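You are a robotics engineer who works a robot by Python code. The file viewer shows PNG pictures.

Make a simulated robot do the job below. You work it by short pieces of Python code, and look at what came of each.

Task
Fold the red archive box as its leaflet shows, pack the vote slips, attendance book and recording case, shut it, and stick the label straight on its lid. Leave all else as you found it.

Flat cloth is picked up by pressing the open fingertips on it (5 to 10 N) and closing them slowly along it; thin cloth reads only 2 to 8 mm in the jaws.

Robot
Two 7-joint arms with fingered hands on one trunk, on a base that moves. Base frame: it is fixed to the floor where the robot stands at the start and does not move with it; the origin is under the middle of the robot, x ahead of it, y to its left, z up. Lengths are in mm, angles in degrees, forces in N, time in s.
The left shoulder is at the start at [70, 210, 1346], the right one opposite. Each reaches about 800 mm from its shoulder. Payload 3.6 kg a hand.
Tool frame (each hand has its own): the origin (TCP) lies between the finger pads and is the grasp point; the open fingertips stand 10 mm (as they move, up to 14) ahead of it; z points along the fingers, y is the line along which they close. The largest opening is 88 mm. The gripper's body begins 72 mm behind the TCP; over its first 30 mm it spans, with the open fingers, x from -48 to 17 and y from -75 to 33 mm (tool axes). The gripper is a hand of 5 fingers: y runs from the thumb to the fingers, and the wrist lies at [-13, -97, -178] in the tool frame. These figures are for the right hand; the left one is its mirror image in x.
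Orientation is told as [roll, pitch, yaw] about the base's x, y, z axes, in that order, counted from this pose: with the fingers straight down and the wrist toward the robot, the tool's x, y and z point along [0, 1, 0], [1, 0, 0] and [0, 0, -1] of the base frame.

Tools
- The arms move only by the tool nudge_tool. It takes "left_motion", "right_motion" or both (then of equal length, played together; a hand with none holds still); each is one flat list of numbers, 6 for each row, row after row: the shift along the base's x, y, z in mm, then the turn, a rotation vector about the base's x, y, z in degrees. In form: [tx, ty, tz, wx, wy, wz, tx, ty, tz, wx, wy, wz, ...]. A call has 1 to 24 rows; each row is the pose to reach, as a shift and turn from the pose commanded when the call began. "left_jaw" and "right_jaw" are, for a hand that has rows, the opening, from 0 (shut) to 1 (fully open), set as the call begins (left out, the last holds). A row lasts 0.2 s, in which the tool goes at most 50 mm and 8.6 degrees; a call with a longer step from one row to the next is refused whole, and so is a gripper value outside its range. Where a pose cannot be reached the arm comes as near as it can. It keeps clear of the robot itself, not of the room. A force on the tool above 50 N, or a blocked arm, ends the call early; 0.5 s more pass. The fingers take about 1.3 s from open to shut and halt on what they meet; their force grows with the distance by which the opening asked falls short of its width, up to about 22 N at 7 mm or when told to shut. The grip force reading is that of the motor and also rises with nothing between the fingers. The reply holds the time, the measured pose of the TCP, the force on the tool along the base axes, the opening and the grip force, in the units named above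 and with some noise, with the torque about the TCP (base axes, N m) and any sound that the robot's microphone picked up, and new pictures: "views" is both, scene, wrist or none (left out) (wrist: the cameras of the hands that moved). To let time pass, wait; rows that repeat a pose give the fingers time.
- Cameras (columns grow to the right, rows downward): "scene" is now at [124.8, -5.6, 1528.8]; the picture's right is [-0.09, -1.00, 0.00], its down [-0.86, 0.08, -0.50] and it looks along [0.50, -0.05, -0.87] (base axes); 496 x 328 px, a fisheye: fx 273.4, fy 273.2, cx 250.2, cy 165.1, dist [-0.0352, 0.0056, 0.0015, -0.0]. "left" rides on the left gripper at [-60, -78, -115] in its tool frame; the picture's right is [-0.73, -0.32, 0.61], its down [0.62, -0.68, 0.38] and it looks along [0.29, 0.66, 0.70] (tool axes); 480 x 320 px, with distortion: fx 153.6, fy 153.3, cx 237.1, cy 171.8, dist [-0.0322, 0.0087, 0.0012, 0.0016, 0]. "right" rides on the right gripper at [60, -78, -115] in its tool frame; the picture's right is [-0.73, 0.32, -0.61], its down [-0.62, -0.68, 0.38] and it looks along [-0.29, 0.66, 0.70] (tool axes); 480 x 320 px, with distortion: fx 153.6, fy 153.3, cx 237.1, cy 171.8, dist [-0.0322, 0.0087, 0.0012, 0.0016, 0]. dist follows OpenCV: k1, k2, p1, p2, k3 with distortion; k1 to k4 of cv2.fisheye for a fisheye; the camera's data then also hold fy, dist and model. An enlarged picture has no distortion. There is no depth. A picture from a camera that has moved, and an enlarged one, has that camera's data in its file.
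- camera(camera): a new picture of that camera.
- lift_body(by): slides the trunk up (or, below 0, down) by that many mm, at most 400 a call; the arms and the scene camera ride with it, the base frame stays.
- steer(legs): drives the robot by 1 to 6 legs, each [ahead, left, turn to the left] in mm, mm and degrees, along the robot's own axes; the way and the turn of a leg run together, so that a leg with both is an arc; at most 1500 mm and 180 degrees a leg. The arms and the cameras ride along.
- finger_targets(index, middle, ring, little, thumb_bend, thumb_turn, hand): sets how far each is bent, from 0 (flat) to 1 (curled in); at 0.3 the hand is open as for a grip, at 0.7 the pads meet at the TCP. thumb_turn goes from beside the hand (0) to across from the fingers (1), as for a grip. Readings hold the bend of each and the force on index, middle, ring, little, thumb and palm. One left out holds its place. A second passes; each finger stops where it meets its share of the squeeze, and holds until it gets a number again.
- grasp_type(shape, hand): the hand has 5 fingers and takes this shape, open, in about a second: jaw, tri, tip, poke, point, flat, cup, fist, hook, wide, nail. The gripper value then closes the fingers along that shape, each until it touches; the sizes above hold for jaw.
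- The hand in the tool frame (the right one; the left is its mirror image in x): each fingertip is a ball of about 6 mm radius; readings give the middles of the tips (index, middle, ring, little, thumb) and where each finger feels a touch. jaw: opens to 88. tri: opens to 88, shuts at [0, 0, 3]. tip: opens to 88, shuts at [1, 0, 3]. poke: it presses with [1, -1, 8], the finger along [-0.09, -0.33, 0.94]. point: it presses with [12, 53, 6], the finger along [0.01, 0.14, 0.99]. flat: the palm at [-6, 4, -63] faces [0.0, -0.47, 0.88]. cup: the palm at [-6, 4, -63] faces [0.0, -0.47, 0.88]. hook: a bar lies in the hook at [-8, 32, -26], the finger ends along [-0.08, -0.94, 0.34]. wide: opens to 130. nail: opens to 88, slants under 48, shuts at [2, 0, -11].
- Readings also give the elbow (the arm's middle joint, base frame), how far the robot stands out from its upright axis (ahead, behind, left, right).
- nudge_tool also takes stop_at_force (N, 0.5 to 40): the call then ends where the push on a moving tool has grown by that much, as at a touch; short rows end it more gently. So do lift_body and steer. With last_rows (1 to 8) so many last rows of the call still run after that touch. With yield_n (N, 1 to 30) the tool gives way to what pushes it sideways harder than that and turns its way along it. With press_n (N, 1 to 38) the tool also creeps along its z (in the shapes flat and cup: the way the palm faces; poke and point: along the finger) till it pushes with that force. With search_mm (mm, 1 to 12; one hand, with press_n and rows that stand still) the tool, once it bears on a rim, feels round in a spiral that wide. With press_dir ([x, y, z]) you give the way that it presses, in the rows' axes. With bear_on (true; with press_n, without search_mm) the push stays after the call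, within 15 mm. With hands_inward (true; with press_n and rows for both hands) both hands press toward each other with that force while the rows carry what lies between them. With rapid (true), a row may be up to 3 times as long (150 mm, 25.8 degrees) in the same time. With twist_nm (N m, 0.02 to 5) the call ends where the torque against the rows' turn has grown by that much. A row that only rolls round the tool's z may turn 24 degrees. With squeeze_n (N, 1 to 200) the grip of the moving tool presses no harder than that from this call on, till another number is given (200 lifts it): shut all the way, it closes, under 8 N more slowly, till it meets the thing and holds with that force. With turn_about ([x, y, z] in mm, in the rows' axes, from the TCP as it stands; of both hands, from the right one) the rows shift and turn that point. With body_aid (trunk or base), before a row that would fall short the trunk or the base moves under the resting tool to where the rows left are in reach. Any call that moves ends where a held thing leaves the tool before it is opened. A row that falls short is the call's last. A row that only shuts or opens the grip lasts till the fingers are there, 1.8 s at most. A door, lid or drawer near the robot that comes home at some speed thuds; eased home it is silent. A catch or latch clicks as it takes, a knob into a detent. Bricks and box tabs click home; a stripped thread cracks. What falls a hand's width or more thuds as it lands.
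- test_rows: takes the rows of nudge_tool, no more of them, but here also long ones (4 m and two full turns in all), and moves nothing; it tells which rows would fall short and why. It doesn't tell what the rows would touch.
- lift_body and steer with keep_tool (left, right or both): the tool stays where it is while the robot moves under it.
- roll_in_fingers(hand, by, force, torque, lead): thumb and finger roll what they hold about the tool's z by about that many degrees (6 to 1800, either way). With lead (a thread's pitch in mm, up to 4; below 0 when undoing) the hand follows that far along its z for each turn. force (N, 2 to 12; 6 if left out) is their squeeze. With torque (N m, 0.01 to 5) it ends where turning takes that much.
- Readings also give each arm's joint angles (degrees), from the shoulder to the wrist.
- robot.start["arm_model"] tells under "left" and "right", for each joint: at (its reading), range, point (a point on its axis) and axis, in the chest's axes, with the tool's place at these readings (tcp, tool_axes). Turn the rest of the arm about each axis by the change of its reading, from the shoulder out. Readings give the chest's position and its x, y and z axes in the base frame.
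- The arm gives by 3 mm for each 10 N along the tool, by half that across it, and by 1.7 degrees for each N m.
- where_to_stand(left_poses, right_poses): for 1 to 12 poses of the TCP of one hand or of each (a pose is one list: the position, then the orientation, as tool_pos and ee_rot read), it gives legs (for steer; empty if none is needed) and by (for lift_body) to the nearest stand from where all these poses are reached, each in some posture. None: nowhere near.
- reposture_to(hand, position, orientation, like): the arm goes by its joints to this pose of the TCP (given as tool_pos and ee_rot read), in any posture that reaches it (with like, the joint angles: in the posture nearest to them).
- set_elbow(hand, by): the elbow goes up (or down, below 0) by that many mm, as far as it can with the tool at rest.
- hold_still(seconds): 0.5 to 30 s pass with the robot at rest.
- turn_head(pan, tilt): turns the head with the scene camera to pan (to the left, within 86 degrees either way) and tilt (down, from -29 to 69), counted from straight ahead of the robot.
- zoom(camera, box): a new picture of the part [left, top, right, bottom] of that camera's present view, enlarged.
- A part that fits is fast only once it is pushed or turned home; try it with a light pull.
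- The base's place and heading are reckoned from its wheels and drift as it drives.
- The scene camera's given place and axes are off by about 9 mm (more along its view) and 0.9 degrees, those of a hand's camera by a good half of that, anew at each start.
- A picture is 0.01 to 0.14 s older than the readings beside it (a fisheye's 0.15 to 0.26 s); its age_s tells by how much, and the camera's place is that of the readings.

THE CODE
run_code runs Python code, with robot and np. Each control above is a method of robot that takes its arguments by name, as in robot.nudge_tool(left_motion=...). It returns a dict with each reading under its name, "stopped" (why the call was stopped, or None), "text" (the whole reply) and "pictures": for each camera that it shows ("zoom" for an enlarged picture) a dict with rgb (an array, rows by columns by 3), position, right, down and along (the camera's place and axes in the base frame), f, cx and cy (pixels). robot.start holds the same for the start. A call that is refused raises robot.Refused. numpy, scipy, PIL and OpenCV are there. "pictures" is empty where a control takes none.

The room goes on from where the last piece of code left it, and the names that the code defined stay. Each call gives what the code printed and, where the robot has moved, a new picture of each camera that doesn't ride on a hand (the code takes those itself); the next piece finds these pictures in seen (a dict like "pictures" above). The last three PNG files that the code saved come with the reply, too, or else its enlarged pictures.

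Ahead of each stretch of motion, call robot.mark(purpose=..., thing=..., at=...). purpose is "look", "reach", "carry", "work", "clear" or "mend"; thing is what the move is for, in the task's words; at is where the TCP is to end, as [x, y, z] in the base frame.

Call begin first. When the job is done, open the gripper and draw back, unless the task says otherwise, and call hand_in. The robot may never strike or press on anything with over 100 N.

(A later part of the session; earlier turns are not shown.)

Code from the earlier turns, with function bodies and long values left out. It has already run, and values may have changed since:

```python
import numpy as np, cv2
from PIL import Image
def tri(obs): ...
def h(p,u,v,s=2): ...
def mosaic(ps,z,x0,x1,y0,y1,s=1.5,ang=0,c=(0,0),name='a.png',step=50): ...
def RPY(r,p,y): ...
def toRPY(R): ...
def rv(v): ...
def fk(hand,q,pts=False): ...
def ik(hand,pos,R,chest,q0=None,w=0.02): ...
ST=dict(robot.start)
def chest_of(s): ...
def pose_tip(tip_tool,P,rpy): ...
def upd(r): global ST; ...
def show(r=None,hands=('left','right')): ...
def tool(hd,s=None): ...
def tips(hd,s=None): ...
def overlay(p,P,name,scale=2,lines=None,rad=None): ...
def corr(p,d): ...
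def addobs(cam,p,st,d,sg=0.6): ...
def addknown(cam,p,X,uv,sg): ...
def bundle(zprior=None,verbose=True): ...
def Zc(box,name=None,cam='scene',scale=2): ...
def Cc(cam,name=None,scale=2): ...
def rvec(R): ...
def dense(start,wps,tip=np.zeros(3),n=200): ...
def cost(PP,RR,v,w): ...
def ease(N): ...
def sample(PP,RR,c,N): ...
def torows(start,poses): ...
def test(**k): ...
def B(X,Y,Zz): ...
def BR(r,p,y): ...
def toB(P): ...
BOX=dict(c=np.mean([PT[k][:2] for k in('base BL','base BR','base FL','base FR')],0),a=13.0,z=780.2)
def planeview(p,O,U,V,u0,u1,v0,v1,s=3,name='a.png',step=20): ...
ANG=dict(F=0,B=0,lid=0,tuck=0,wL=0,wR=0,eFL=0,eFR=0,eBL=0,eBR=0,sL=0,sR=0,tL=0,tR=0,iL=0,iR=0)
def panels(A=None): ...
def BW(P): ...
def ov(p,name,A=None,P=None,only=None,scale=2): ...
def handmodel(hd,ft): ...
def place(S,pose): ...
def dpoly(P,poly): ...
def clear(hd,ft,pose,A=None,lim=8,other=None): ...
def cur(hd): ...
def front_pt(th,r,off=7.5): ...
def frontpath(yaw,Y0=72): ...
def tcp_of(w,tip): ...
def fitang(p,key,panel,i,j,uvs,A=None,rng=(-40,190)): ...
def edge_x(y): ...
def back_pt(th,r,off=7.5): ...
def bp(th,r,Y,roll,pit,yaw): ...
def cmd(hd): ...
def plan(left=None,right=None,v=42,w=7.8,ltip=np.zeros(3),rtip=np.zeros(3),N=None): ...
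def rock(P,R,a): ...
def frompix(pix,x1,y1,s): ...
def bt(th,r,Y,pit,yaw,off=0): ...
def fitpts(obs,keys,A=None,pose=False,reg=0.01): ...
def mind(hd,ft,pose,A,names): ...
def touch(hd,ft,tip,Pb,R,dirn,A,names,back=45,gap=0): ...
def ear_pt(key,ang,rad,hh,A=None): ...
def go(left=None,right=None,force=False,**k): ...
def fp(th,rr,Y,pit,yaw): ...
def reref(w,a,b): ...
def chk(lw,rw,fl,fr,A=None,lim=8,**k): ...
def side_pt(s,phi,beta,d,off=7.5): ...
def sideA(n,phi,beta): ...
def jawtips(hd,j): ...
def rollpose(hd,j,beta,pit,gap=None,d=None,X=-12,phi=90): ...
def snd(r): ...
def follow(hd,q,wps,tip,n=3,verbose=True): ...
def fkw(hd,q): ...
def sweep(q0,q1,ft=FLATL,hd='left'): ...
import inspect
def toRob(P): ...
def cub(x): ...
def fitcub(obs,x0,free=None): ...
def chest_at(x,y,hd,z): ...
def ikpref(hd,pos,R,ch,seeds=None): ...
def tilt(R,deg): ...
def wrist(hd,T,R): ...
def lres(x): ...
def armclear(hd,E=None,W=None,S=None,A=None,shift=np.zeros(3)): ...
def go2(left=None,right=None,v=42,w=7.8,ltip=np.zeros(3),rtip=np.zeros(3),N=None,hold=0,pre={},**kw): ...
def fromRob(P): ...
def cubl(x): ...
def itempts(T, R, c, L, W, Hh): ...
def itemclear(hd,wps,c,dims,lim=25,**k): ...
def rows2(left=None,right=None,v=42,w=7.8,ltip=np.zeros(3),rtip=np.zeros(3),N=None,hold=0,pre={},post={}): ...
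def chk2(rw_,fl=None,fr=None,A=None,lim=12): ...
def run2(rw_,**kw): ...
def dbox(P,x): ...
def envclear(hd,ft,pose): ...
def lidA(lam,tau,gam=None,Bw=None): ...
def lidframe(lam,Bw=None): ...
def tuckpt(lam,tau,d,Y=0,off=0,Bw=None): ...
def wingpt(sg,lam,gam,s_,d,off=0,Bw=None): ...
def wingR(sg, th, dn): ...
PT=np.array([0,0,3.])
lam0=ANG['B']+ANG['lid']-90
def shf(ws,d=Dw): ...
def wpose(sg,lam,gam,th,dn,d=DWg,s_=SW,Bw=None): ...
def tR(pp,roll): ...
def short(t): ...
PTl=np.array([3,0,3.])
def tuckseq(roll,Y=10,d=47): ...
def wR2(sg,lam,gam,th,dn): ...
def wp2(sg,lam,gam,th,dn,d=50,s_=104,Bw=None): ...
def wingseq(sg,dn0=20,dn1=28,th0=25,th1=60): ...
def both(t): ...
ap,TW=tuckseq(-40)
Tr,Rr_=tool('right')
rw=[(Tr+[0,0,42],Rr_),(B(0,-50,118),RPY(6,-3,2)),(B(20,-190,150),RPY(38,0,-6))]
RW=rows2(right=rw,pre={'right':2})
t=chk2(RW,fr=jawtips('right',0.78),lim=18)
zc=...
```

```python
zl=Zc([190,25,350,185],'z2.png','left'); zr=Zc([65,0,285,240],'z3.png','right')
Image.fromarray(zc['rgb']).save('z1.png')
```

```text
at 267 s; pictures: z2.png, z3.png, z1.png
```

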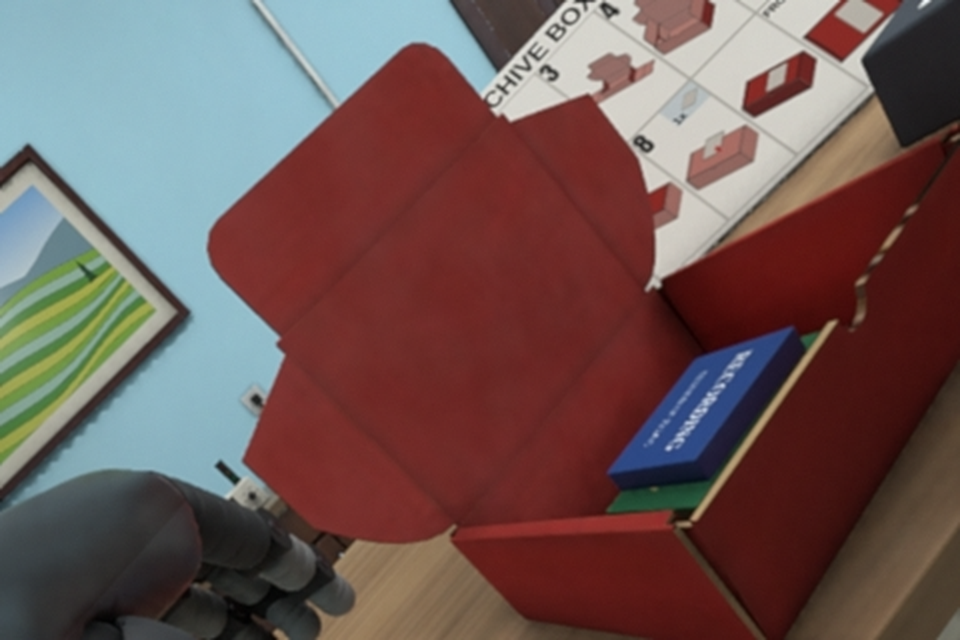

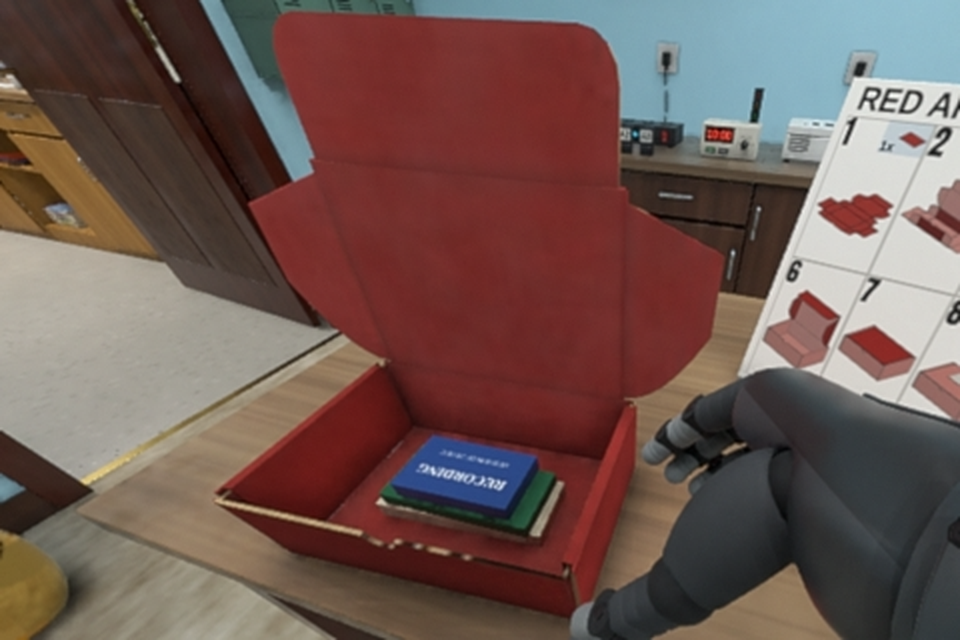

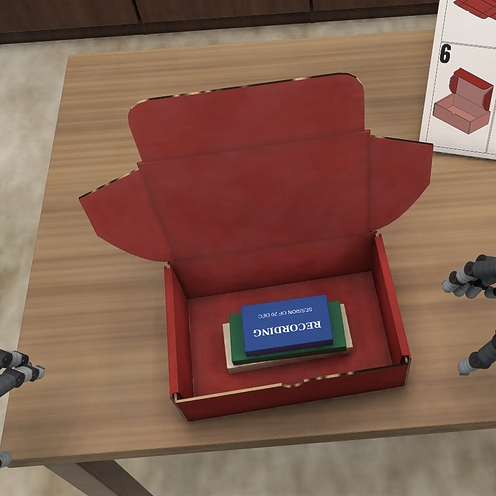

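```python
def trib(*o):
    r=tri(*[h(*x) for x in o]) if 'obs' not in inspect.signature(tri).parameters or inspect.signature(tri).parameters['obs'].kind==inspect.Parameter.VAR_POSITIONAL else tri([h(*x) for x in o])
    return r
K={'wL top':((zc,158,397),(zl,244,459),(zr,249,202)),'wR top':((zc,867,288),(zl,590,96),(zr,723,256)),
   'lid L':((zc,275,325),(zl,278,344),(zr,309,159)),'lid R':((zc,739,260),(zl,503,115),(zr,627,189)),
   'wL low':((zc,194,469),(zl,313,527),(zr,288,281)),'wR low':((zc,860,370),(zl,638,160),(zr,711,334)),
   'rimL back':((zc,329,534),(zl,451,540),(zr,375,365)),'rimR back':((zc,765,470),(zr,636,407)),
   'F topL':((zc,350,803),(zl,690,526),(zr,220,500))}
Pn=panels()
for k,o in K.items():
    r=trib(*o); X=r[0] if isinstance(r,tuple) else r; print(k,toB(X).round(1), r[1] if isinstance(r,tuple) else '')
print({k:Pn[a][i].round(1).tolist() for k,(a,i) in {'wL top':('wL',5),'wR top':('wR',5),'lidL':('lid',2),'wL low':('wL',4),'rimL back':('sL',2),'F':('F',2)}.items()})
```

```text
wL top [ 88.8 172.5 192.4] [1.4, 1.9, 1.2]
wR top [  93.9 -170.6  191.5] [1.0, 0.6, 0.9]
lid L [ 96.6 109.9 221. ] [1.0, 1.4, 0.6]
lid R [  97.2 -107.2  221.1] [0.3, 0.2, 0.1]
wL low [ 83.3 173.2 139.9] [0.8, 0.6, 0.3]
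wR low [  86.9 -170.2  140.3] [2.0, 1.2, 1.6]
rimL back [ 75.4 121.7  74.8] [0.5, 0.2, 0.4]
rimR back [  73.2 -120.2   77.4] [0.1, 0.1]
F topL [-79.  118.3  71.1] [1.5, 0.8, 1.1]
{'wL top': [90.8, 170.9, 190.9], 'wR top': [94.5, -171.0, 190.5], 'lidL': [98.4, 108.0, 219.2], 'wL low': [84.5, 170.9, 137.3], 'rimL back': [76.5, 119.5, 75.0], 'F': [-80.0, 116.0, 74.8]}
at 267 s; pictures: none, as the robot has not moved
```

```python
BOX.update(c=BOX['c']+[-1.2,1.2]); ANG.update(lid=-1.5,wL=4.0,wR=0.0); lam0=ANG['B']+ANG['lid']-90
ap,TW=tuckseq(-40,Y=0)
ap=[(B(25,200,232),BR(-18,-28,-16)),(B(75,105,318),tR(-24,-34)),(TW[0][0]+B(5,32,46)-B(0,0,0),TW[0][1])]
seq,WL=wingseq(1,20,27); seq,WR=wingseq(-1,20,27)
preR=(WR[0][0]+B(-3,-50,8)-B(0,0,0),WR[0][1])
RW=rows2(left=ap+[TW[0]],right=[(B(20,-205,175),RPY(58,0,-16)),preR],v=40,post={'right':3})
t=chk2(RW,fl=jawtips('left',0.42),fr=jawtips('right',0.42),lim=16)
tk=[(lam0,ANG['tuck']),(-4,15),(-4,45),(-10,75),(-18,107)]
for (l,tt),w_ in zip(tk,TW): print(toB(w_[0]).round(1),toB(wrist('left',*w_)).round(),clear('left',jawtips('left',0.03),w_,lidA(l,tt),lim=8))
```

```text
0 L other:idxS-thb=375 | R 
1 L other:idx-thb=383 | R 
2 L other:idx-thb=386 | R 
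3 L other:idx-thb=385 | R 
4 L other:idx-thb=379 | R 
5 L other:idx-thb=369 | R 
6 L other:thb-thb=352 | R 
7 L other:thb-thb=330 | R 
8 L other:thb-thb=300 | R 
9 L other:thb-thb=270 | R 
10 L other:thb-thb=237 | R 
11 L tuck:idx=16 tuck:thb=15 other:thb-thb=211 | R 
12 L tuck:idx=12 tuck:thb=15 tuck:idxS=15 tuck:ringS=15 tuck:litS=5 tuck:palm=9 other:thb-thb=199 | R 
every row is in reach
[103.4  -0.4 269.9] [-25. 124. 366.] tuck:idx=-3 tuck:mid=1 tuck:ring=3 tuck:lit=3 tuck:thb=0 tuck:idxS=1 tuck:litS=4
[ 80.7  -0.4 269.8] [-63. 124. 342.] tuck:idx=-2 tuck:mid=1 tuck:ring=2 tuck:lit=2 tuck:thb=0 tuck:idxS=3 tuck:litS=6
[ 57.8  -0.4 258.4] [-101.  124.  283.] tuck:idx=-1 tuck:mid=1 tuck:ring=0 tuck:lit=0 tuck:thb=-1 tuck:idxS=6
[ 60.7  -0.4 240.2] [-100.  124.  231.] tuck:idx=0 tuck:mid=0 tuck:ring=-2 tuck:lit=-2 tuck:thb=-1 tuck:thbS=8
[ 75.8  -0.4 215.6] [-81. 124. 179.] tuck:idx=1 tuck:mid=-2 tuck:ring=-5 tuck:lit=-5 tuck:thb=-2 tuck:litS=7 tuck:thbS=3
at 267 s; pictures: scene
```

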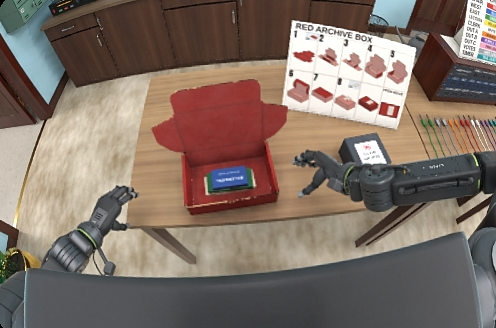

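```python
robot.mark(purpose='reach',thing='tuck flap of the red archive box',at=TW[0][0].round().tolist())
r=run2(RW,left_jaw=0.42,right_jaw=0.42)
print(toB(tool('left')[0]),toB(tool('right')[0]),ST['left_elbow'],ST['left_joint angles'],ST['right_elbow'],ST['right_joint angles'])
pl=Cc('left'); ov(pl,'l.png'); pr=Cc('right'); ov(pr,'r.png')
print(both(robot.test_rows(left_motion=torows(cmd('left'),plan(left=TW[1:],v=14,w=6)[0]['left'][1]))['text']))
```

```text
t 270.9 stopped: None
  left [726.0, 370.6, 1050.6] [-39.8, -16.0, 0.3] F [0.1, -0.1, 0.5] w 36.7 ff [0.1, 0.1, 0.0, 0.0, 0.0, 0.1]
  right [713.8, 157.8, 964.2] [71.7, -7.8, -20.8] F [0.3, -0.1, -0.6] w 35.8 ff [0.1, 0.0, 0.0, 0.0, 0.0, 0.0]
   []
[105.8   1.4 270.4] [  91.9 -211.3  184. ] [397.1, 674.9, 1030.4] [23.9, 24.4, -30.5, 113.5, 24.0, -54.7, 55.5] [288.0, -61.1, 1066.0] [14.9, 45.9, -37.4, 93.2, -34.3, 5.2, 151.7]
ok
at 271 s; pictures: scene, l.png, r.png
```

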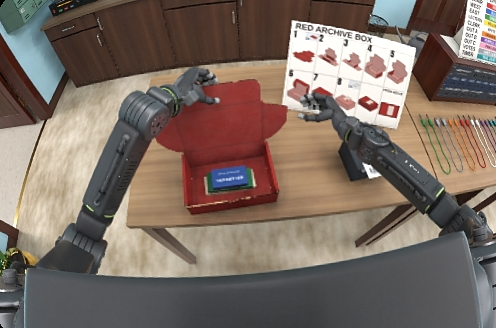

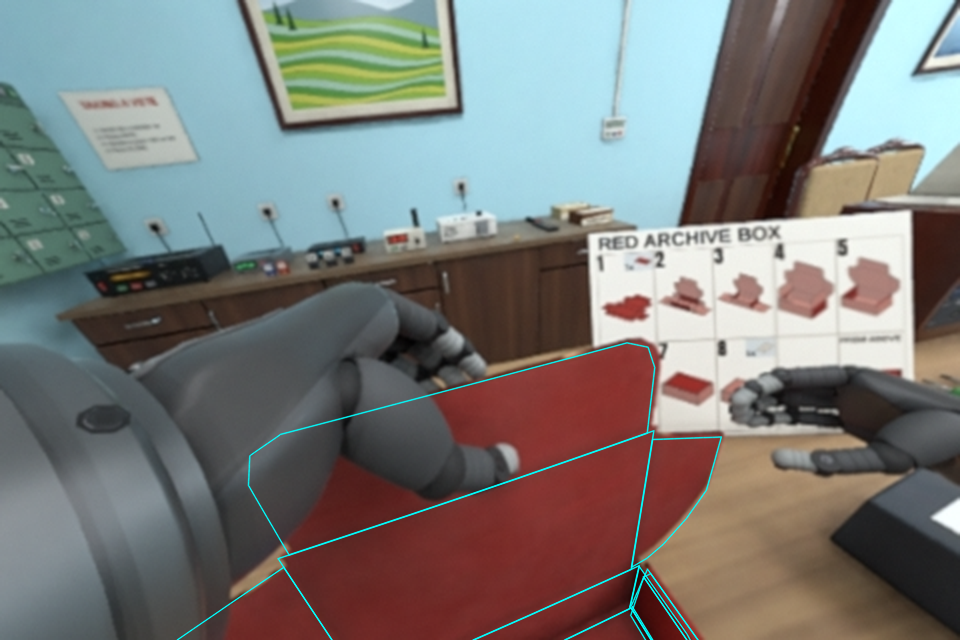

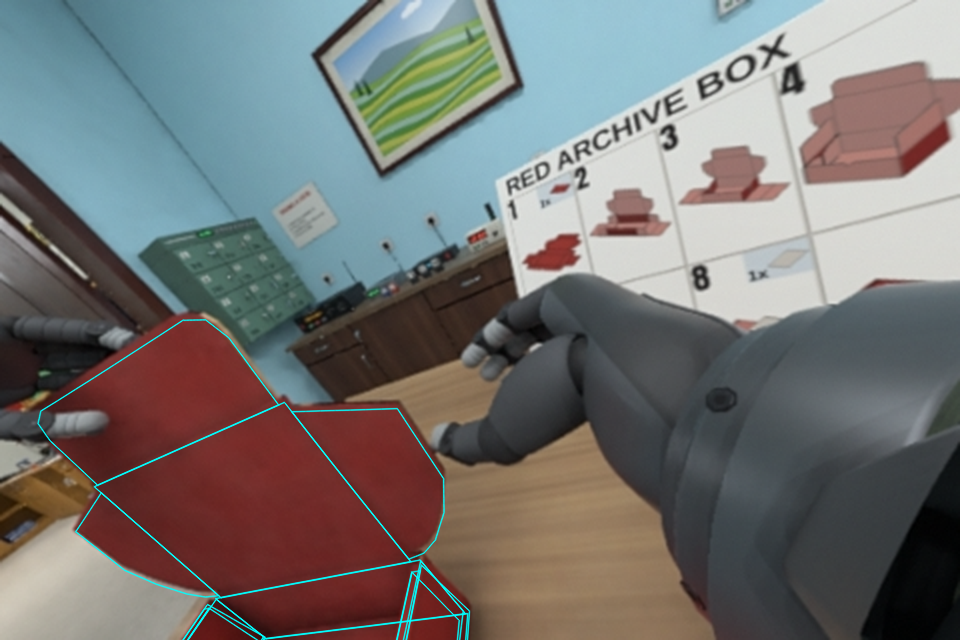

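```python
robot.mark(purpose='work',thing='tuck flap of the red archive box',at=TW[-1][0].round().tolist())
r=upd(robot.nudge_tool(left_motion=[0]*6,left_jaw=0.0,squeeze_n=12)); show(r,('left',)); print(snd(r),r.get('left_touch'))
mid=(B(*tuckpt(-3,26,47,0))-tR(-34,-40)@PTl,tR(-34,-40))
r=go(left=[TW[1],mid],v=10,w=5)
print(toB(tool('left')[0]),r.get('left_touch'),r['left_torque'])
pr=Cc('right'); ov(pr,'r.png',lidA(-3,26)); zc=Zc([130,50,310,230]); ov(zc,'o.png',lidA(-3,26))
```

```text
t 273.1 stopped: None
  left [725.8, 371.1, 1050.4] [-39.6, -15.8, 0.4] F [0.1, 0.3, -0.4] w 0.1 ff [11.2, 0.5, 1.7, 0.0, 14.1, 0.1]
[] [[-9.0, 3.2, -12.3], [8.1, -3.9, 1.4], [22.6, -5.8, -1.4], None, [-1.1, -5.1, 3.8]]
t 274.9 stopped: None
  left [686.0, 367.7, 1048.5] [-40.3, -34.1, 0.2] F [-0.2, 1.1, 4.5] w 0.1 ff [10.9, 1.1, 1.8, 0.2, 13.7, 0.0]
   left joints allow a turn about the tool's z of: [310.0, -50.0]
[ 65.8  -1.2 268.3] [[-5.8, 4.5, -13.5], [8.0, -1.7, 1.4], [21.7, -4.4, -1.2], None, [0.2, -4.0, 4.3]] [0.07, 0.17, -0.08]
at 275 s; pictures: scene, r.png, o.png
```

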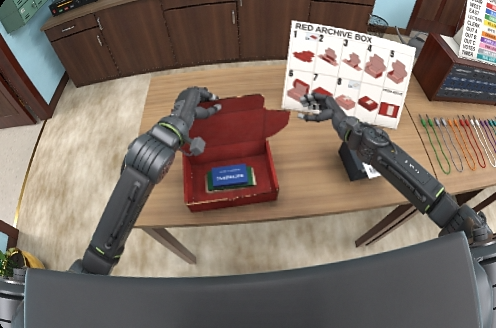

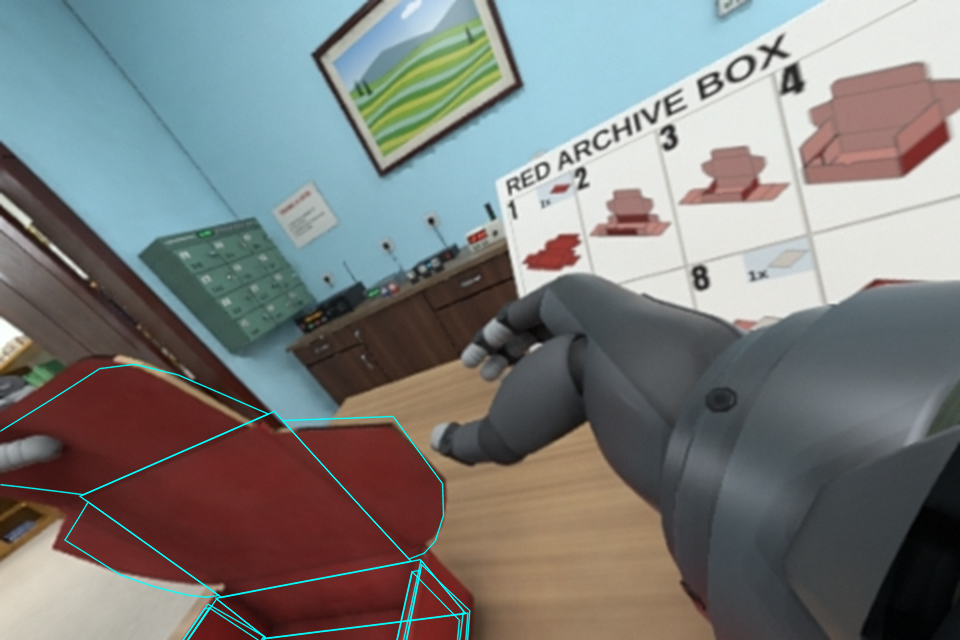

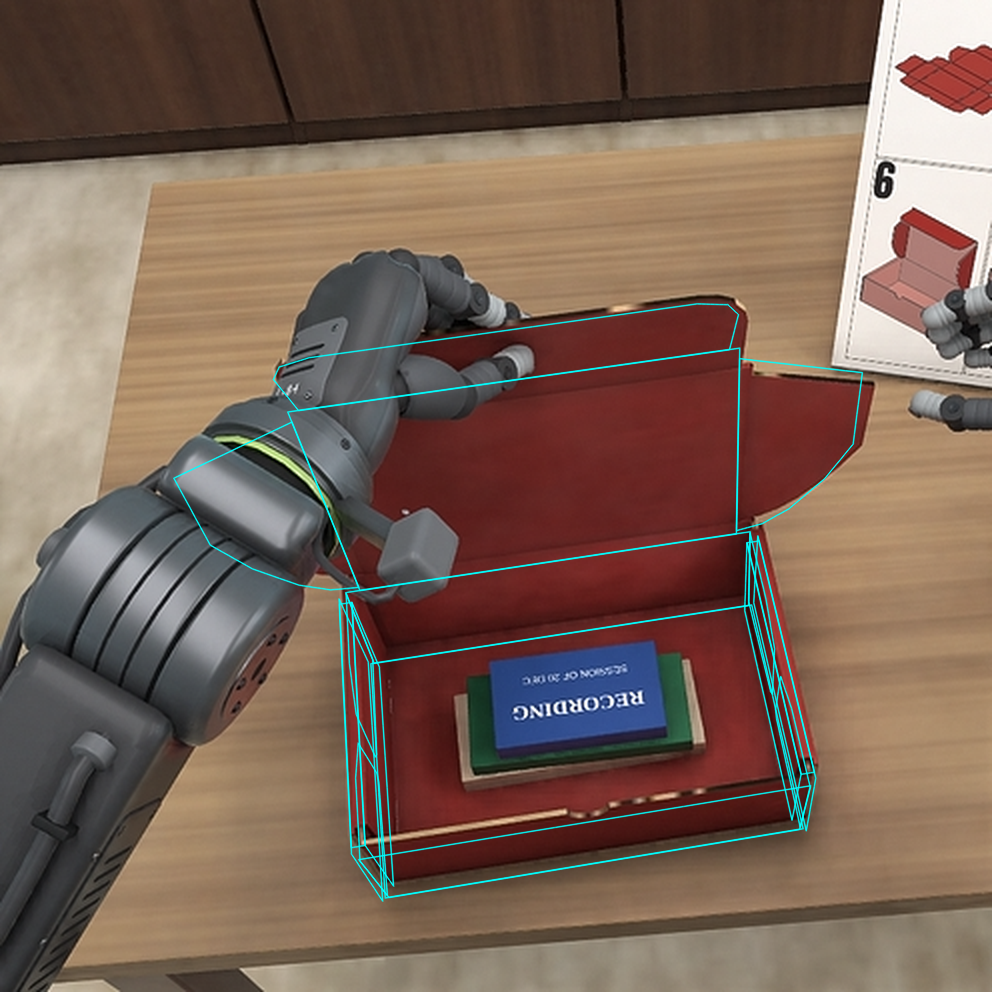

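```python
obs=[(zc,(873,383),'wR',5),(zc,(752,362),'lid',1),(zc,(620,307),'tuck',3,4),(zc,(450,830),'F',1,2),(zc,(740,786),'F',1,2),(zc,(393,879),'F',3),(zc,(807,812),'F',0),(zc,(818,763),'sR',3),(zc,(762,528),'sR',2),
     (pr,(392,425),'wR',5),(pr,(278,428),'lid',1),(pr,(53,546),'wL',5),(pr,(50,388),'tuck',3,4)]
f=fitpts(obs,['B','lid','tuck'],A=lidA(-3,26),pose=True)
ov(zc,'o.png',f); ov(pr,'r.png',f)
lam=f['B']+f['lid']-90; P=toB(tool('left')[0]+tool('left')[1]@PTl); Hh=tuckpt(lam,f['tuck'],0,Bw=f['B']); print(lam,P,Hh,np.linalg.norm((P-Hh)[[0,2]]))
```

```text
{'B': 95.4, 'lid': -6.9, 'tuck': 15.4} res [ 1.   0.7  0.2 -0.5 -0.1 -0.4 -1.5  0.9  1.6 -2.2  2.2  0.9  0.5  0.4 -2.3  1.4  0.1 -6.1 -5.2  3.1  3.7  1.1] {'c': array([628. , 364.2]), 'a': np.float64(0.2151977273121321), 'z': 780.2}
-1.5 [ 60.4   3.6 264.8] [ 72.1   0.  220.1] 46.163050670305054
at 275 s; pictures: o.png, r.png
```

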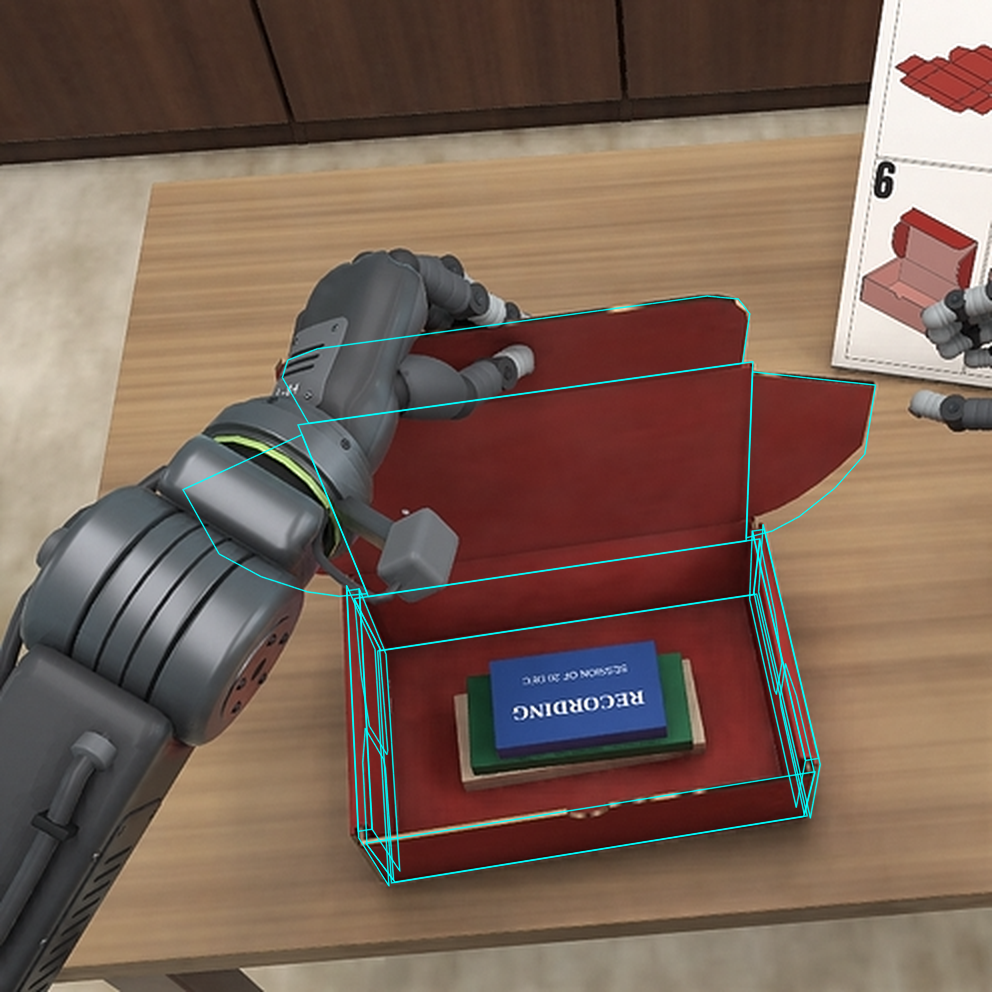

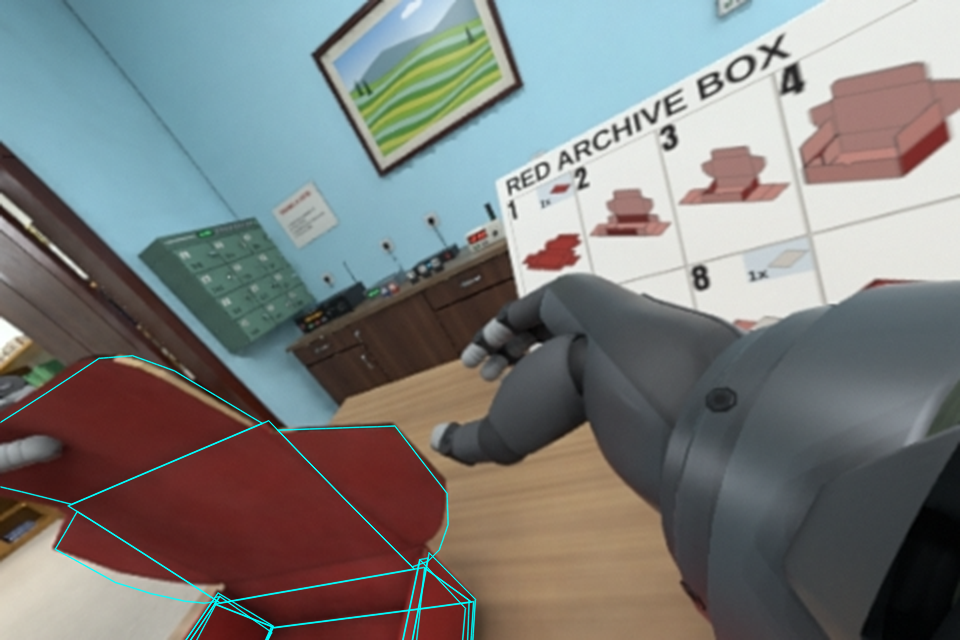

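```python
obs2=obs+[(zc,(560,559),'B',1,2),(zc,(700,533),'B',1,2),(zc,(450,636),'base',1,2),(zc,(720,591),'base',1,2)]
f=fitpts(obs2,['lid','tuck'],A=lidA(3,20,Bw=85),pose=True); f['B']=85
ov(zc,'o.png',f); ov(pr,'r.png',f)
lam=f['B']+f['lid']-90; P=toB(tool('left')[0]+tool('left')[1]@PTl); Hh=tuckpt(lam,f['tuck'],0,Bw=f['B']); print(lam,P,Hh,np.linalg.norm((P-Hh)[[0,2]]))
```

```text
{'lid': 9.0, 'tuck': 8.5} res [ 0.2 -0.6  0.1  0.7 -0.1  0.4 -1.4  1.3  2.6 -1.8  2.1  1.3  0.3 -0.  -2.4  1.8 -1.  -7.2 -3.7  4.3  4.2  0.9 -5.7 -2.9  2.9  5. ] {'c': array([627.5, 364.2]), 'a': np.float64(0.5004458824844962), 'z': 780.2}
4.0 [ 60.9   3.3 264.8] [ 71.    0.  219.9] 46.05408354100343
at 275 s; pictures: o.png, r.png
```

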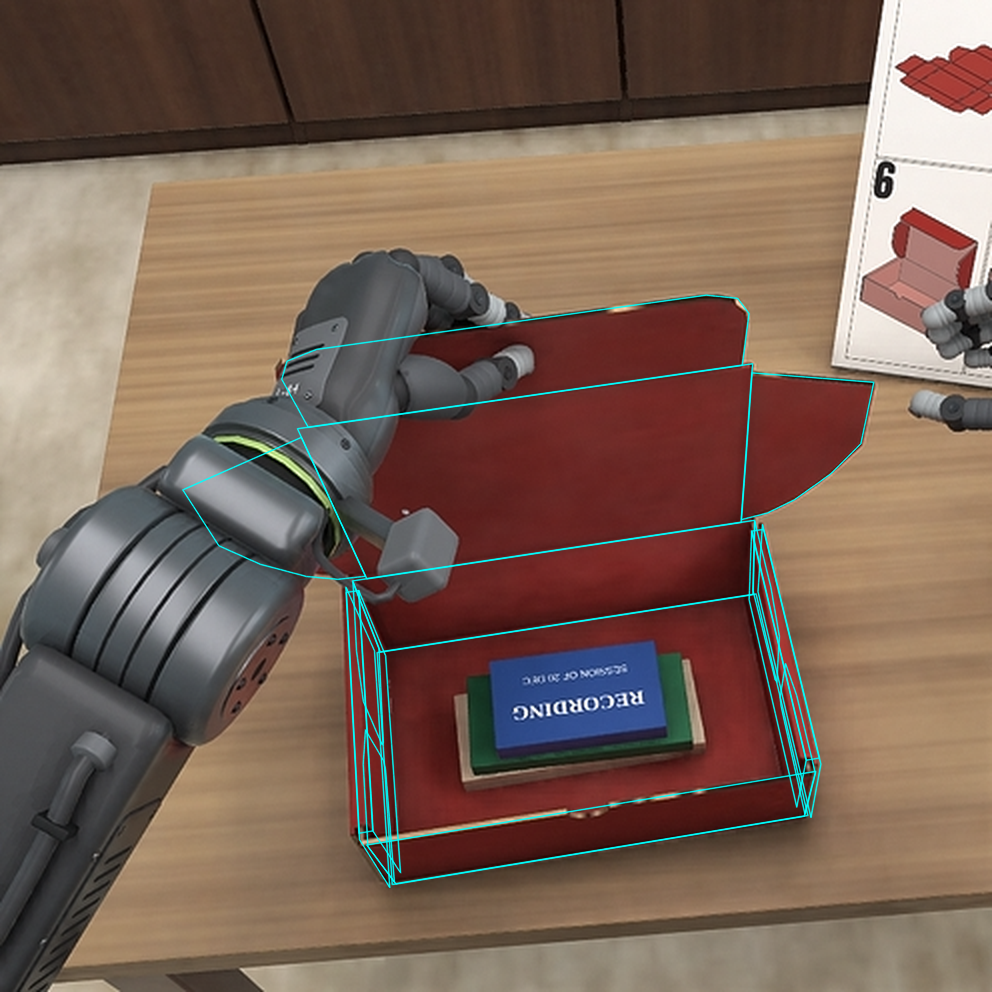

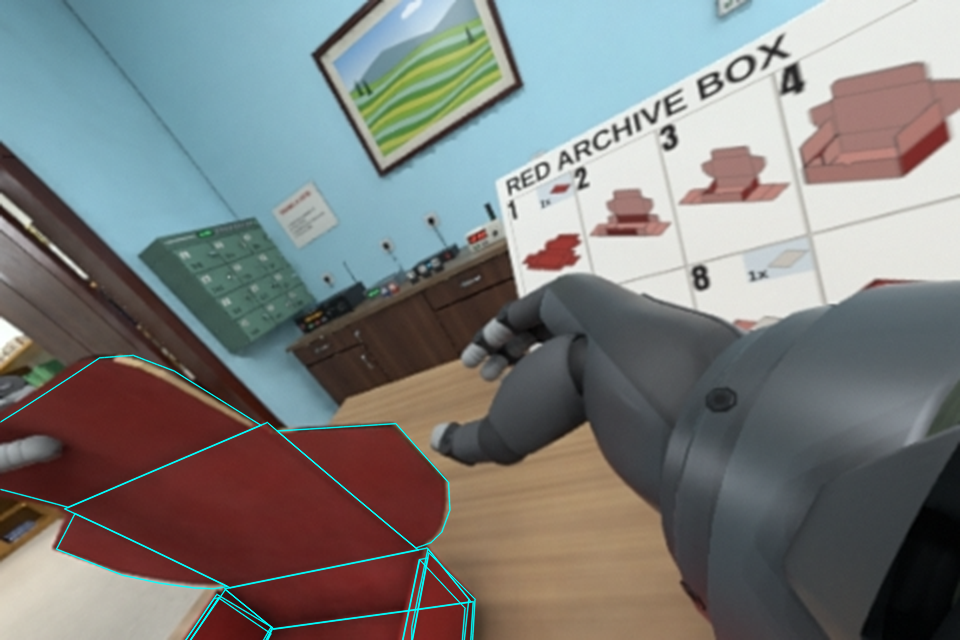

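```python
tk2=[(2,30,-46),(-2,55,-56),(-6,80,-66),(-9,107,-76)]
TW2=[(B(*tuckpt(l,t_,46,3.3))-tR(pp,-40)@PTl,tR(pp,-40)) for l,t_,pp in tk2]
for (l,t_,pp),w_ in zip(tk2,TW2): print(toB(w_[0]).round(1),toB(wrist('left',*w_)).round(),clear('left',jawtips('left',0.03),w_,lidA(l,t_),lim=20))
r=go(left=TW2[:2],v=6,w=4.5)
print(toB(tool('left')[0]),r.get('left_touch'),r['left_torque'])
pr=Cc('right'); ov(pr,'r.png',lidA(-2,55)); zc=Zc([130,50,310,230]); ov(zc,'o.png',lidA(-2,55))
```

```text
[ 48.7   2.9 262.1] [-111.  127.  281.] tuck:idx=-2 tuck:mid=1 tuck:ring=2 tuck:lit=2 tuck:thb=0 tuck:idxS=4 tuck:midS=12 tuck:ringS=12 tuck:litS=5 tuck:thbS=13 tuck:palm=9
[ 46.2   2.9 250.2] [-114.  127.  241.] tuck:idx=-1 tuck:mid=1 tuck:ring=0 tuck:lit=0 tuck:thb=-1 tuck:idxS=6 tuck:midS=13 tuck:ringS=12 tuck:litS=8 tuck:thbS=11 tuck:palm=9
[ 48.6   2.9 233.8] [-108.  127.  197.] tuck:idx=0 tuck:mid=0 tuck:ring=-2 tuck:lit=-2 tuck:thb=-1 tuck:idxS=9 tuck:midS=13 tuck:ringS=11 tuck:litS=10 tuck:thbS=8 tuck:palm=10
[ 54.6   2.9 213. ] [-93. 127. 150.] tuck:idx=1 tuck:mid=-2 tuck:ring=-5 tuck:lit=-5 tuck:thb=-2 tuck:idxS=10 tuck:midS=12 tuck:ringS=9 tuck:litS=7 tuck:thbS=3 tuck:palm=13
t 276.7 stopped: None
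  left [671.2, 366.6, 1035.6] [-39.2, -56.1, -0.5] F [-1.5, -1.9, 13.4] w 0.1 ff [9.5, 2.9, 4.7, 2.3, 12.0, 0.0]
   left joints allow a turn about the tool's z of: [280.0, -30.0]
[ 43.7   2.  255.4] [[-4.6, 1.3, 3.3], [8.4, -0.9, 1.2], [23.3, -3.1, 0.1], [35.0, -3.0, -10.2], [-0.6, -3.0, 3.1]] [0.16, -0.05, -0.11]
at 277 s; pictures: scene, r.png, o.png
```

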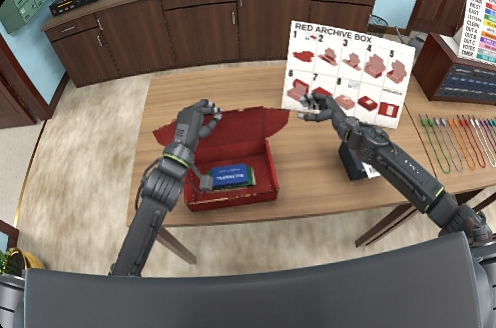

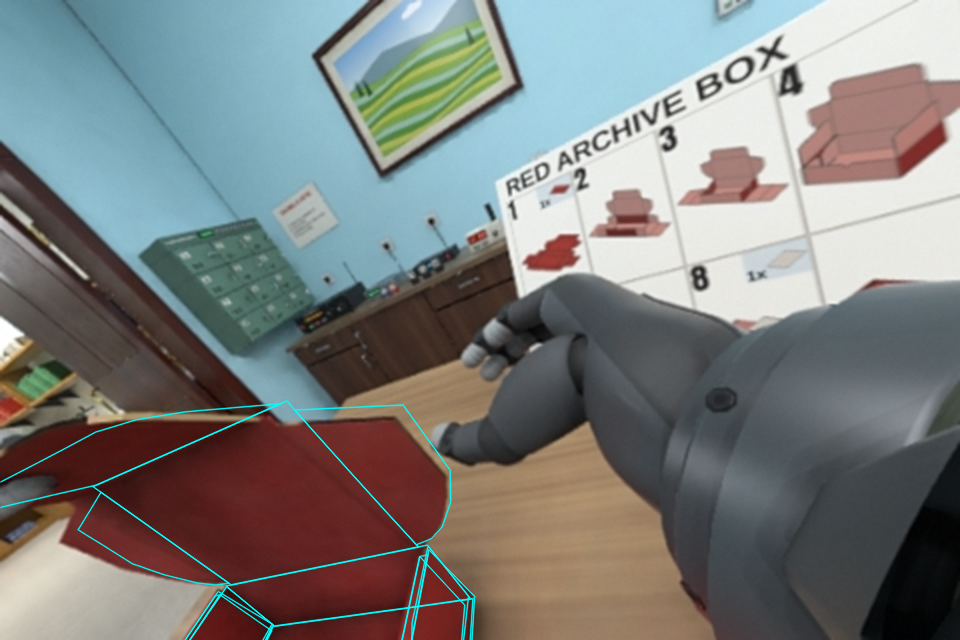

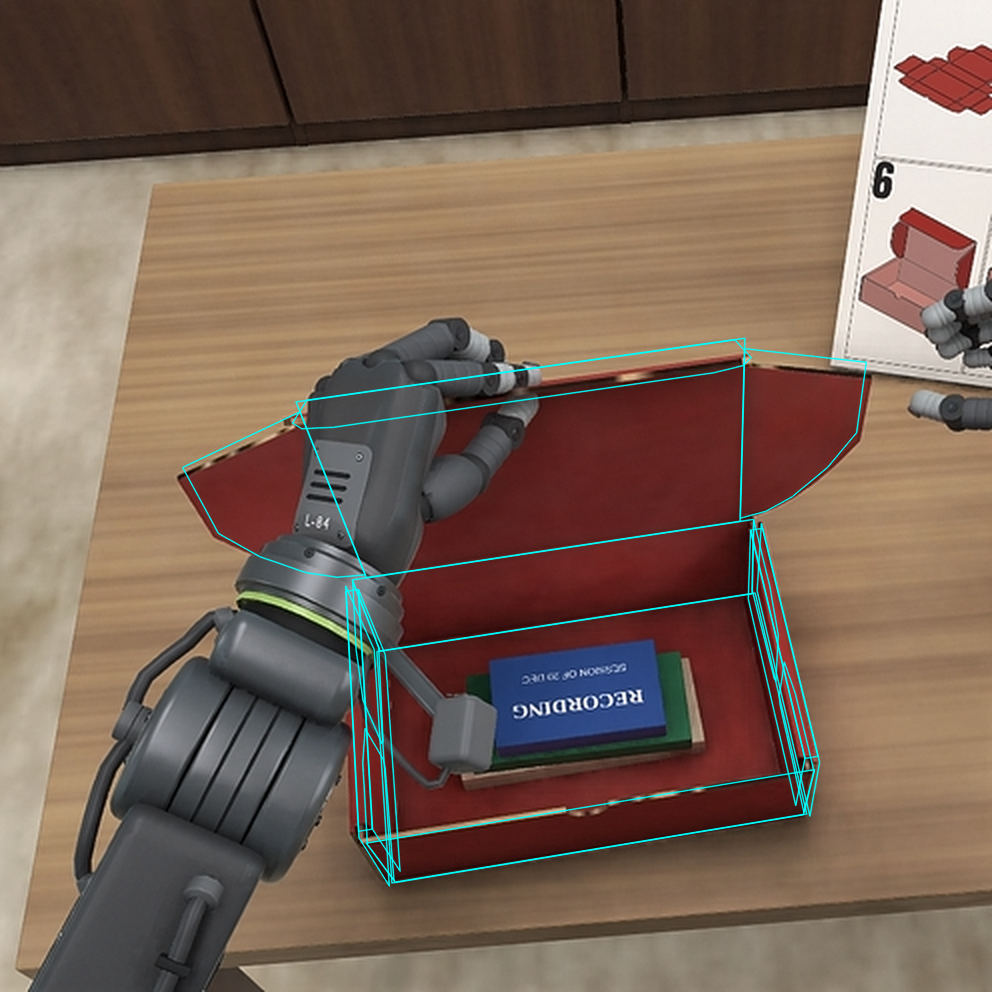

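```python
tk2=[(-3,68,-61),(-5,88,-69),(-7,114,-79)]
TW2=[(B(*tuckpt(l,t_,46,3.3))-tR(pp,-40)@PTl,tR(pp,-40)) for l,t_,pp in tk2]
print(clear('left',jawtips('left',0.03),TW2[-1],lidA(-7,114),lim=25))
r=go(left=TW2,v=8,w=5)
print(toB(tool('left')[0]),r.get('left_touch'),r['left_torque'])
pr=Cc('right'); ov(pr,'r.png',lidA(-7,110)); zc=Zc([130,50,310,230]); ov(zc,'o.png',lidA(-7,110))
```

```text
F:wrist=21 lid:ring=23 lid:lit=24 tuck:idx=1 tuck:mid=-2 tuck:ring=-6 tuck:lit=-6 tuck:thb=-3 tuck:idxS=11 tuck:midS=11 tuck:ringS=7 tuck:litS=6 tuck:thbS=1 tuck:palm=14 eFL:wrist=23 sL:wrist=21 tL:wrist=21 iL:wrist=23
t 278.6 stopped: None
  left [675.9, 368.0, 993.9] [-38.9, -80.6, 0.0] F [-0.5, 0.6, 18.3] w 0.1 ff [5.9, 5.9, 10.9, 10.3, 15.2, 0.1]
   left joints allow a turn about the tool's z of: [200.0, -40.0]
[ 48.4   3.4 213.7] [[-6.3, -2.9, 5.0], [11.0, 2.4, 7.2], [25.2, 4.8, 4.6], [36.8, 4.7, -6.4], [0.0, -11.6, -18.2]] [0.33, -0.66, 0.24]
at 279 s; pictures: scene, r.png, o.png
```

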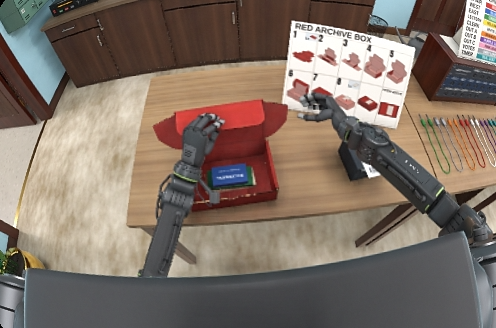

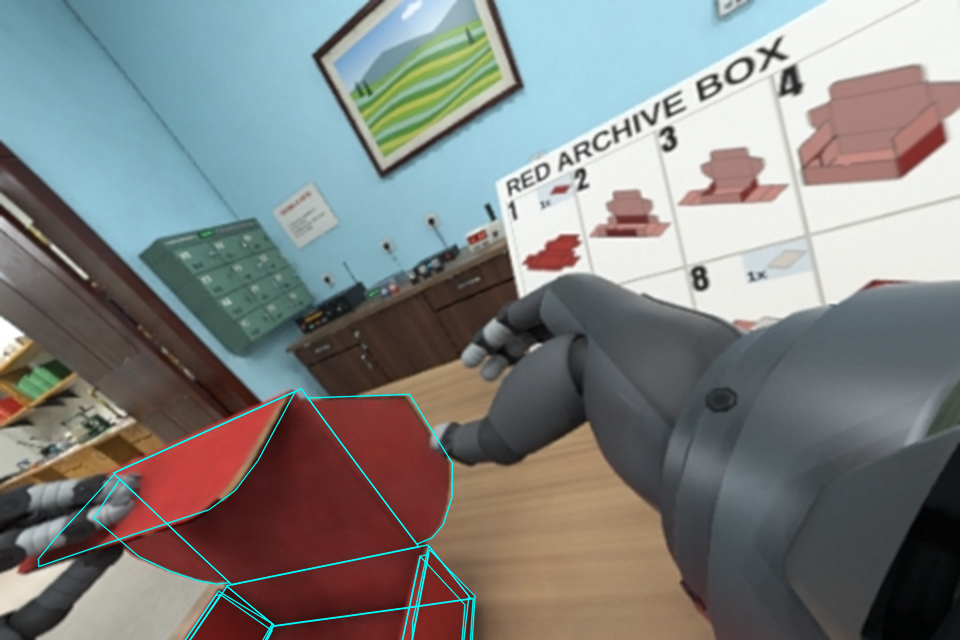

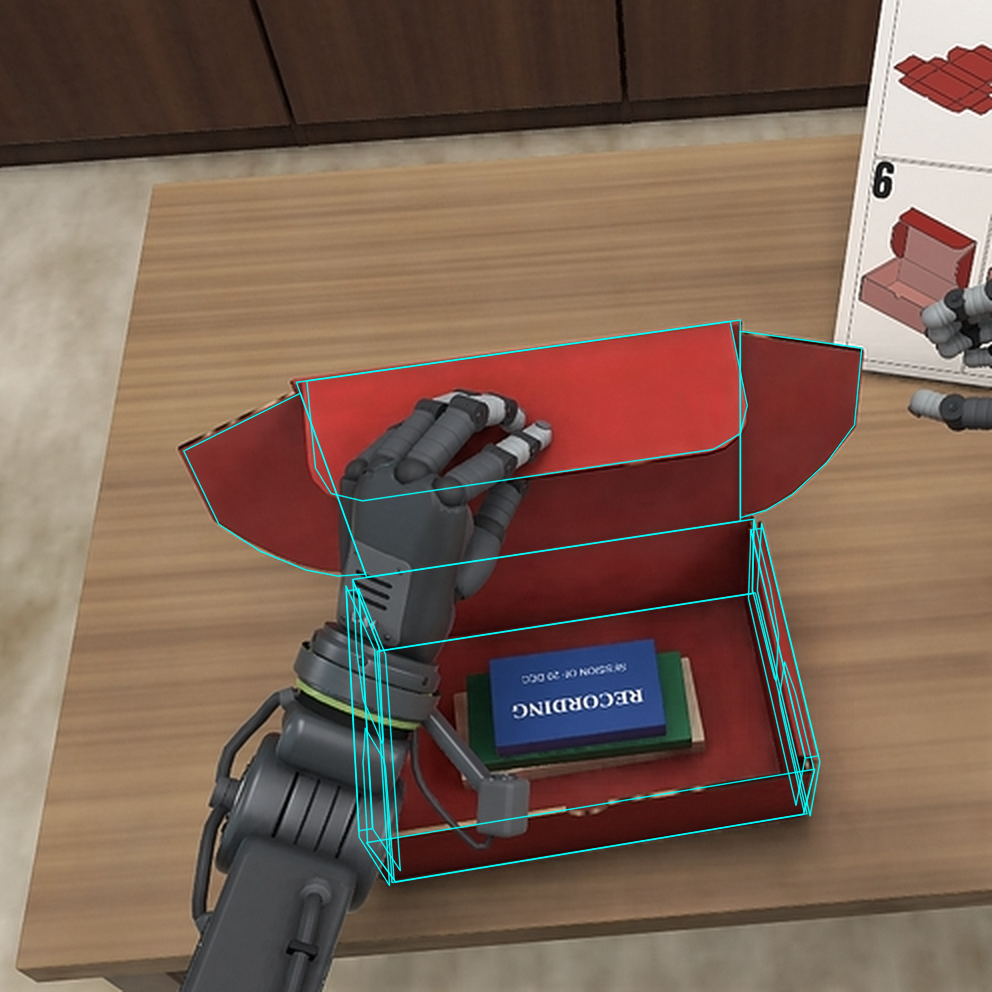

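```python
ANG.update(lidA(-6,75))
seq,WL=wingseq(1,20,27); seq,WR=wingseq(-1,20,27)
preL=(WL[0][0]+B(-3,50,8)-B(0,0,0),WL[0][1])
a1=(B(*tuckpt(-6,90,48,3.3))-tR(-74,-40)@PTl,tR(-74,-40))
a2=(B(*tuckpt(-6,82,85,22))-tR(-70,-42)@PTl,tR(-70,-42))
a3=(B(*tuckpt(-6,82,112,80))-tR(-60,-48)@PTl,tR(-60,-48))
lw=[a1,a2,a3,(B(15,185,215),slerpR(a3[1],preL[1],0.6) if 'slerpR' in globals() else a3[1]@rv(np.degrees(cv2.Rodrigues(a3[1].T@preL[1])[0].ravel())*0.6)),preL]
RW=rows2(left=lw,v=26,w=7,pre={'left':1})
for tau in(65,85): 
    print(tau,[clear('left',jawtips('left',0.42),x,lidA(-6,tau),lim=9) for x in RW['left'][1]])
print(both(robot.test_rows(left_motion=torows(*RW['left']))['text']),len(RW['left'][1]))
```

```text
65 ['tuck:idx=-1 tuck:mid=-8 tuck:ring=-7 tuck:lit=-8 tuck:idxS=-1 tuck:midS=-9 tuck:ringS=-7 tuck:litS=-9', 'tuck:idx=-8 tuck:mid=-6 tuck:ring=-5 tuck:lit=-5 tuck:idxS=-6 tuck:midS=2 tuck:ringS=-3 tuck:litS=-7 tuck:palm=6', 'tuck:idx=-3 tuck:mid=-3 tuck:ring=-2 tuck:lit=-1 tuck:idxS=7 tuck:midS=7 tuck:ringS=7 tuck:litS=5', 'tuck:mid=8 tuck:ring=1 tuck:lit=1', '', '', '', '', '', '', '', '', '', '', '', '']
85 ['tuck:idx=-4 tuck:mid=-3 tuck:ring=-4 tuck:lit=-4 tuck:idxS=2 tuck:midS=5 tuck:ringS=-2 tuck:litS=-8 tuck:palm=-5', 'tuck:idx=7 tuck:mid=8 tuck:ring=7 tuck:lit=7 tuck:litS=0 tuck:palm=4', '', '', '', '', '', '', '', '', '', '', '', '', '', '']
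ok 16
at 279 s; pictures: scene
```

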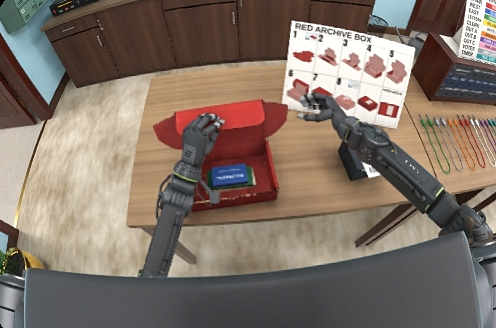

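```python
a1=(B(*tuckpt(-6,82,50,3.3))-tR(-70,-40)@PTl,tR(-70,-40))
a2=(B(*tuckpt(-6,73,85,22))-tR(-66,-42)@PTl,tR(-66,-42))
a3=(B(*tuckpt(-6,76,112,80))-tR(-58,-48)@PTl,tR(-58,-48))
lw=[a1,a2,a3,(B(15,185,218),a3[1]@rv(np.degrees(cv2.Rodrigues(a3[1].T@preL[1])[0].ravel())*0.6)),preL]
RW=rows2(left=lw,v=24,w=7,pre={'left':1})
for tau in(65,85): print(tau,[clear('left',jawtips('left',0.42),x,lidA(-6,tau),lim=6) for x in RW['left'][1]])
robot.mark(purpose='reach',thing='side wings of the lid',at=WL[0][0].round().tolist())
r=run2(RW,left_jaw=0.42)
print(toB(tool('left')[0]),ST['left_elbow'],ST['left_joint angles'])
pr=Cc('right'); ov(pr,'r.png'); pl=Cc('left'); ov(pl,'l.png'); zc=Zc([130,60,310,230],'z1.png')
```

```text
65 ['tuck:idx=-1 tuck:mid=-8 tuck:ring=-7 tuck:lit=-8 tuck:idxS=-1 tuck:midS=-9 tuck:ringS=-7 tuck:litS=-9', 'tuck:idx=-8 tuck:mid=-7 tuck:ring=-6 tuck:lit=-6 tuck:idxS=-9 tuck:midS=-2 tuck:ringS=-6 tuck:litS=-8 tuck:palm=5', 'tuck:idx=2 tuck:mid=5 tuck:ring=5 tuck:lit=5 tuck:litS=4', '', '', '', '', '', '', '', '', '', '', '', '', '', '']
85 ['tuck:idx=-4 tuck:mid=-3 tuck:ring=-4 tuck:lit=-4 tuck:idxS=2 tuck:midS=5 tuck:ringS=-2 tuck:litS=-8 tuck:palm=-5', 'tuck:idx=5 tuck:mid=5 tuck:ring=4 tuck:lit=4 tuck:litS=-3 tuck:palm=1', '', '', '', '', '', '', '', '', '', '', '', '', '', '', '']
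t 283.0 stopped: None
  left [717.5, 577.2, 965.1] [-71.6, -7.3, 21.5] F [-0.3, 0.8, 0.4] w 37.0 ff [0.1, 0.1, 0.1, 0.0, 0.1, 0.0]
   []
[ 91.9 212.2 184.9] [299.4, 805.4, 1086.8] [2.2, 53.8, -27.3, 97.9, 25.9, 5.1, 95.7]
at 283 s; pictures: scene, r.png, l.png, z1.png
```

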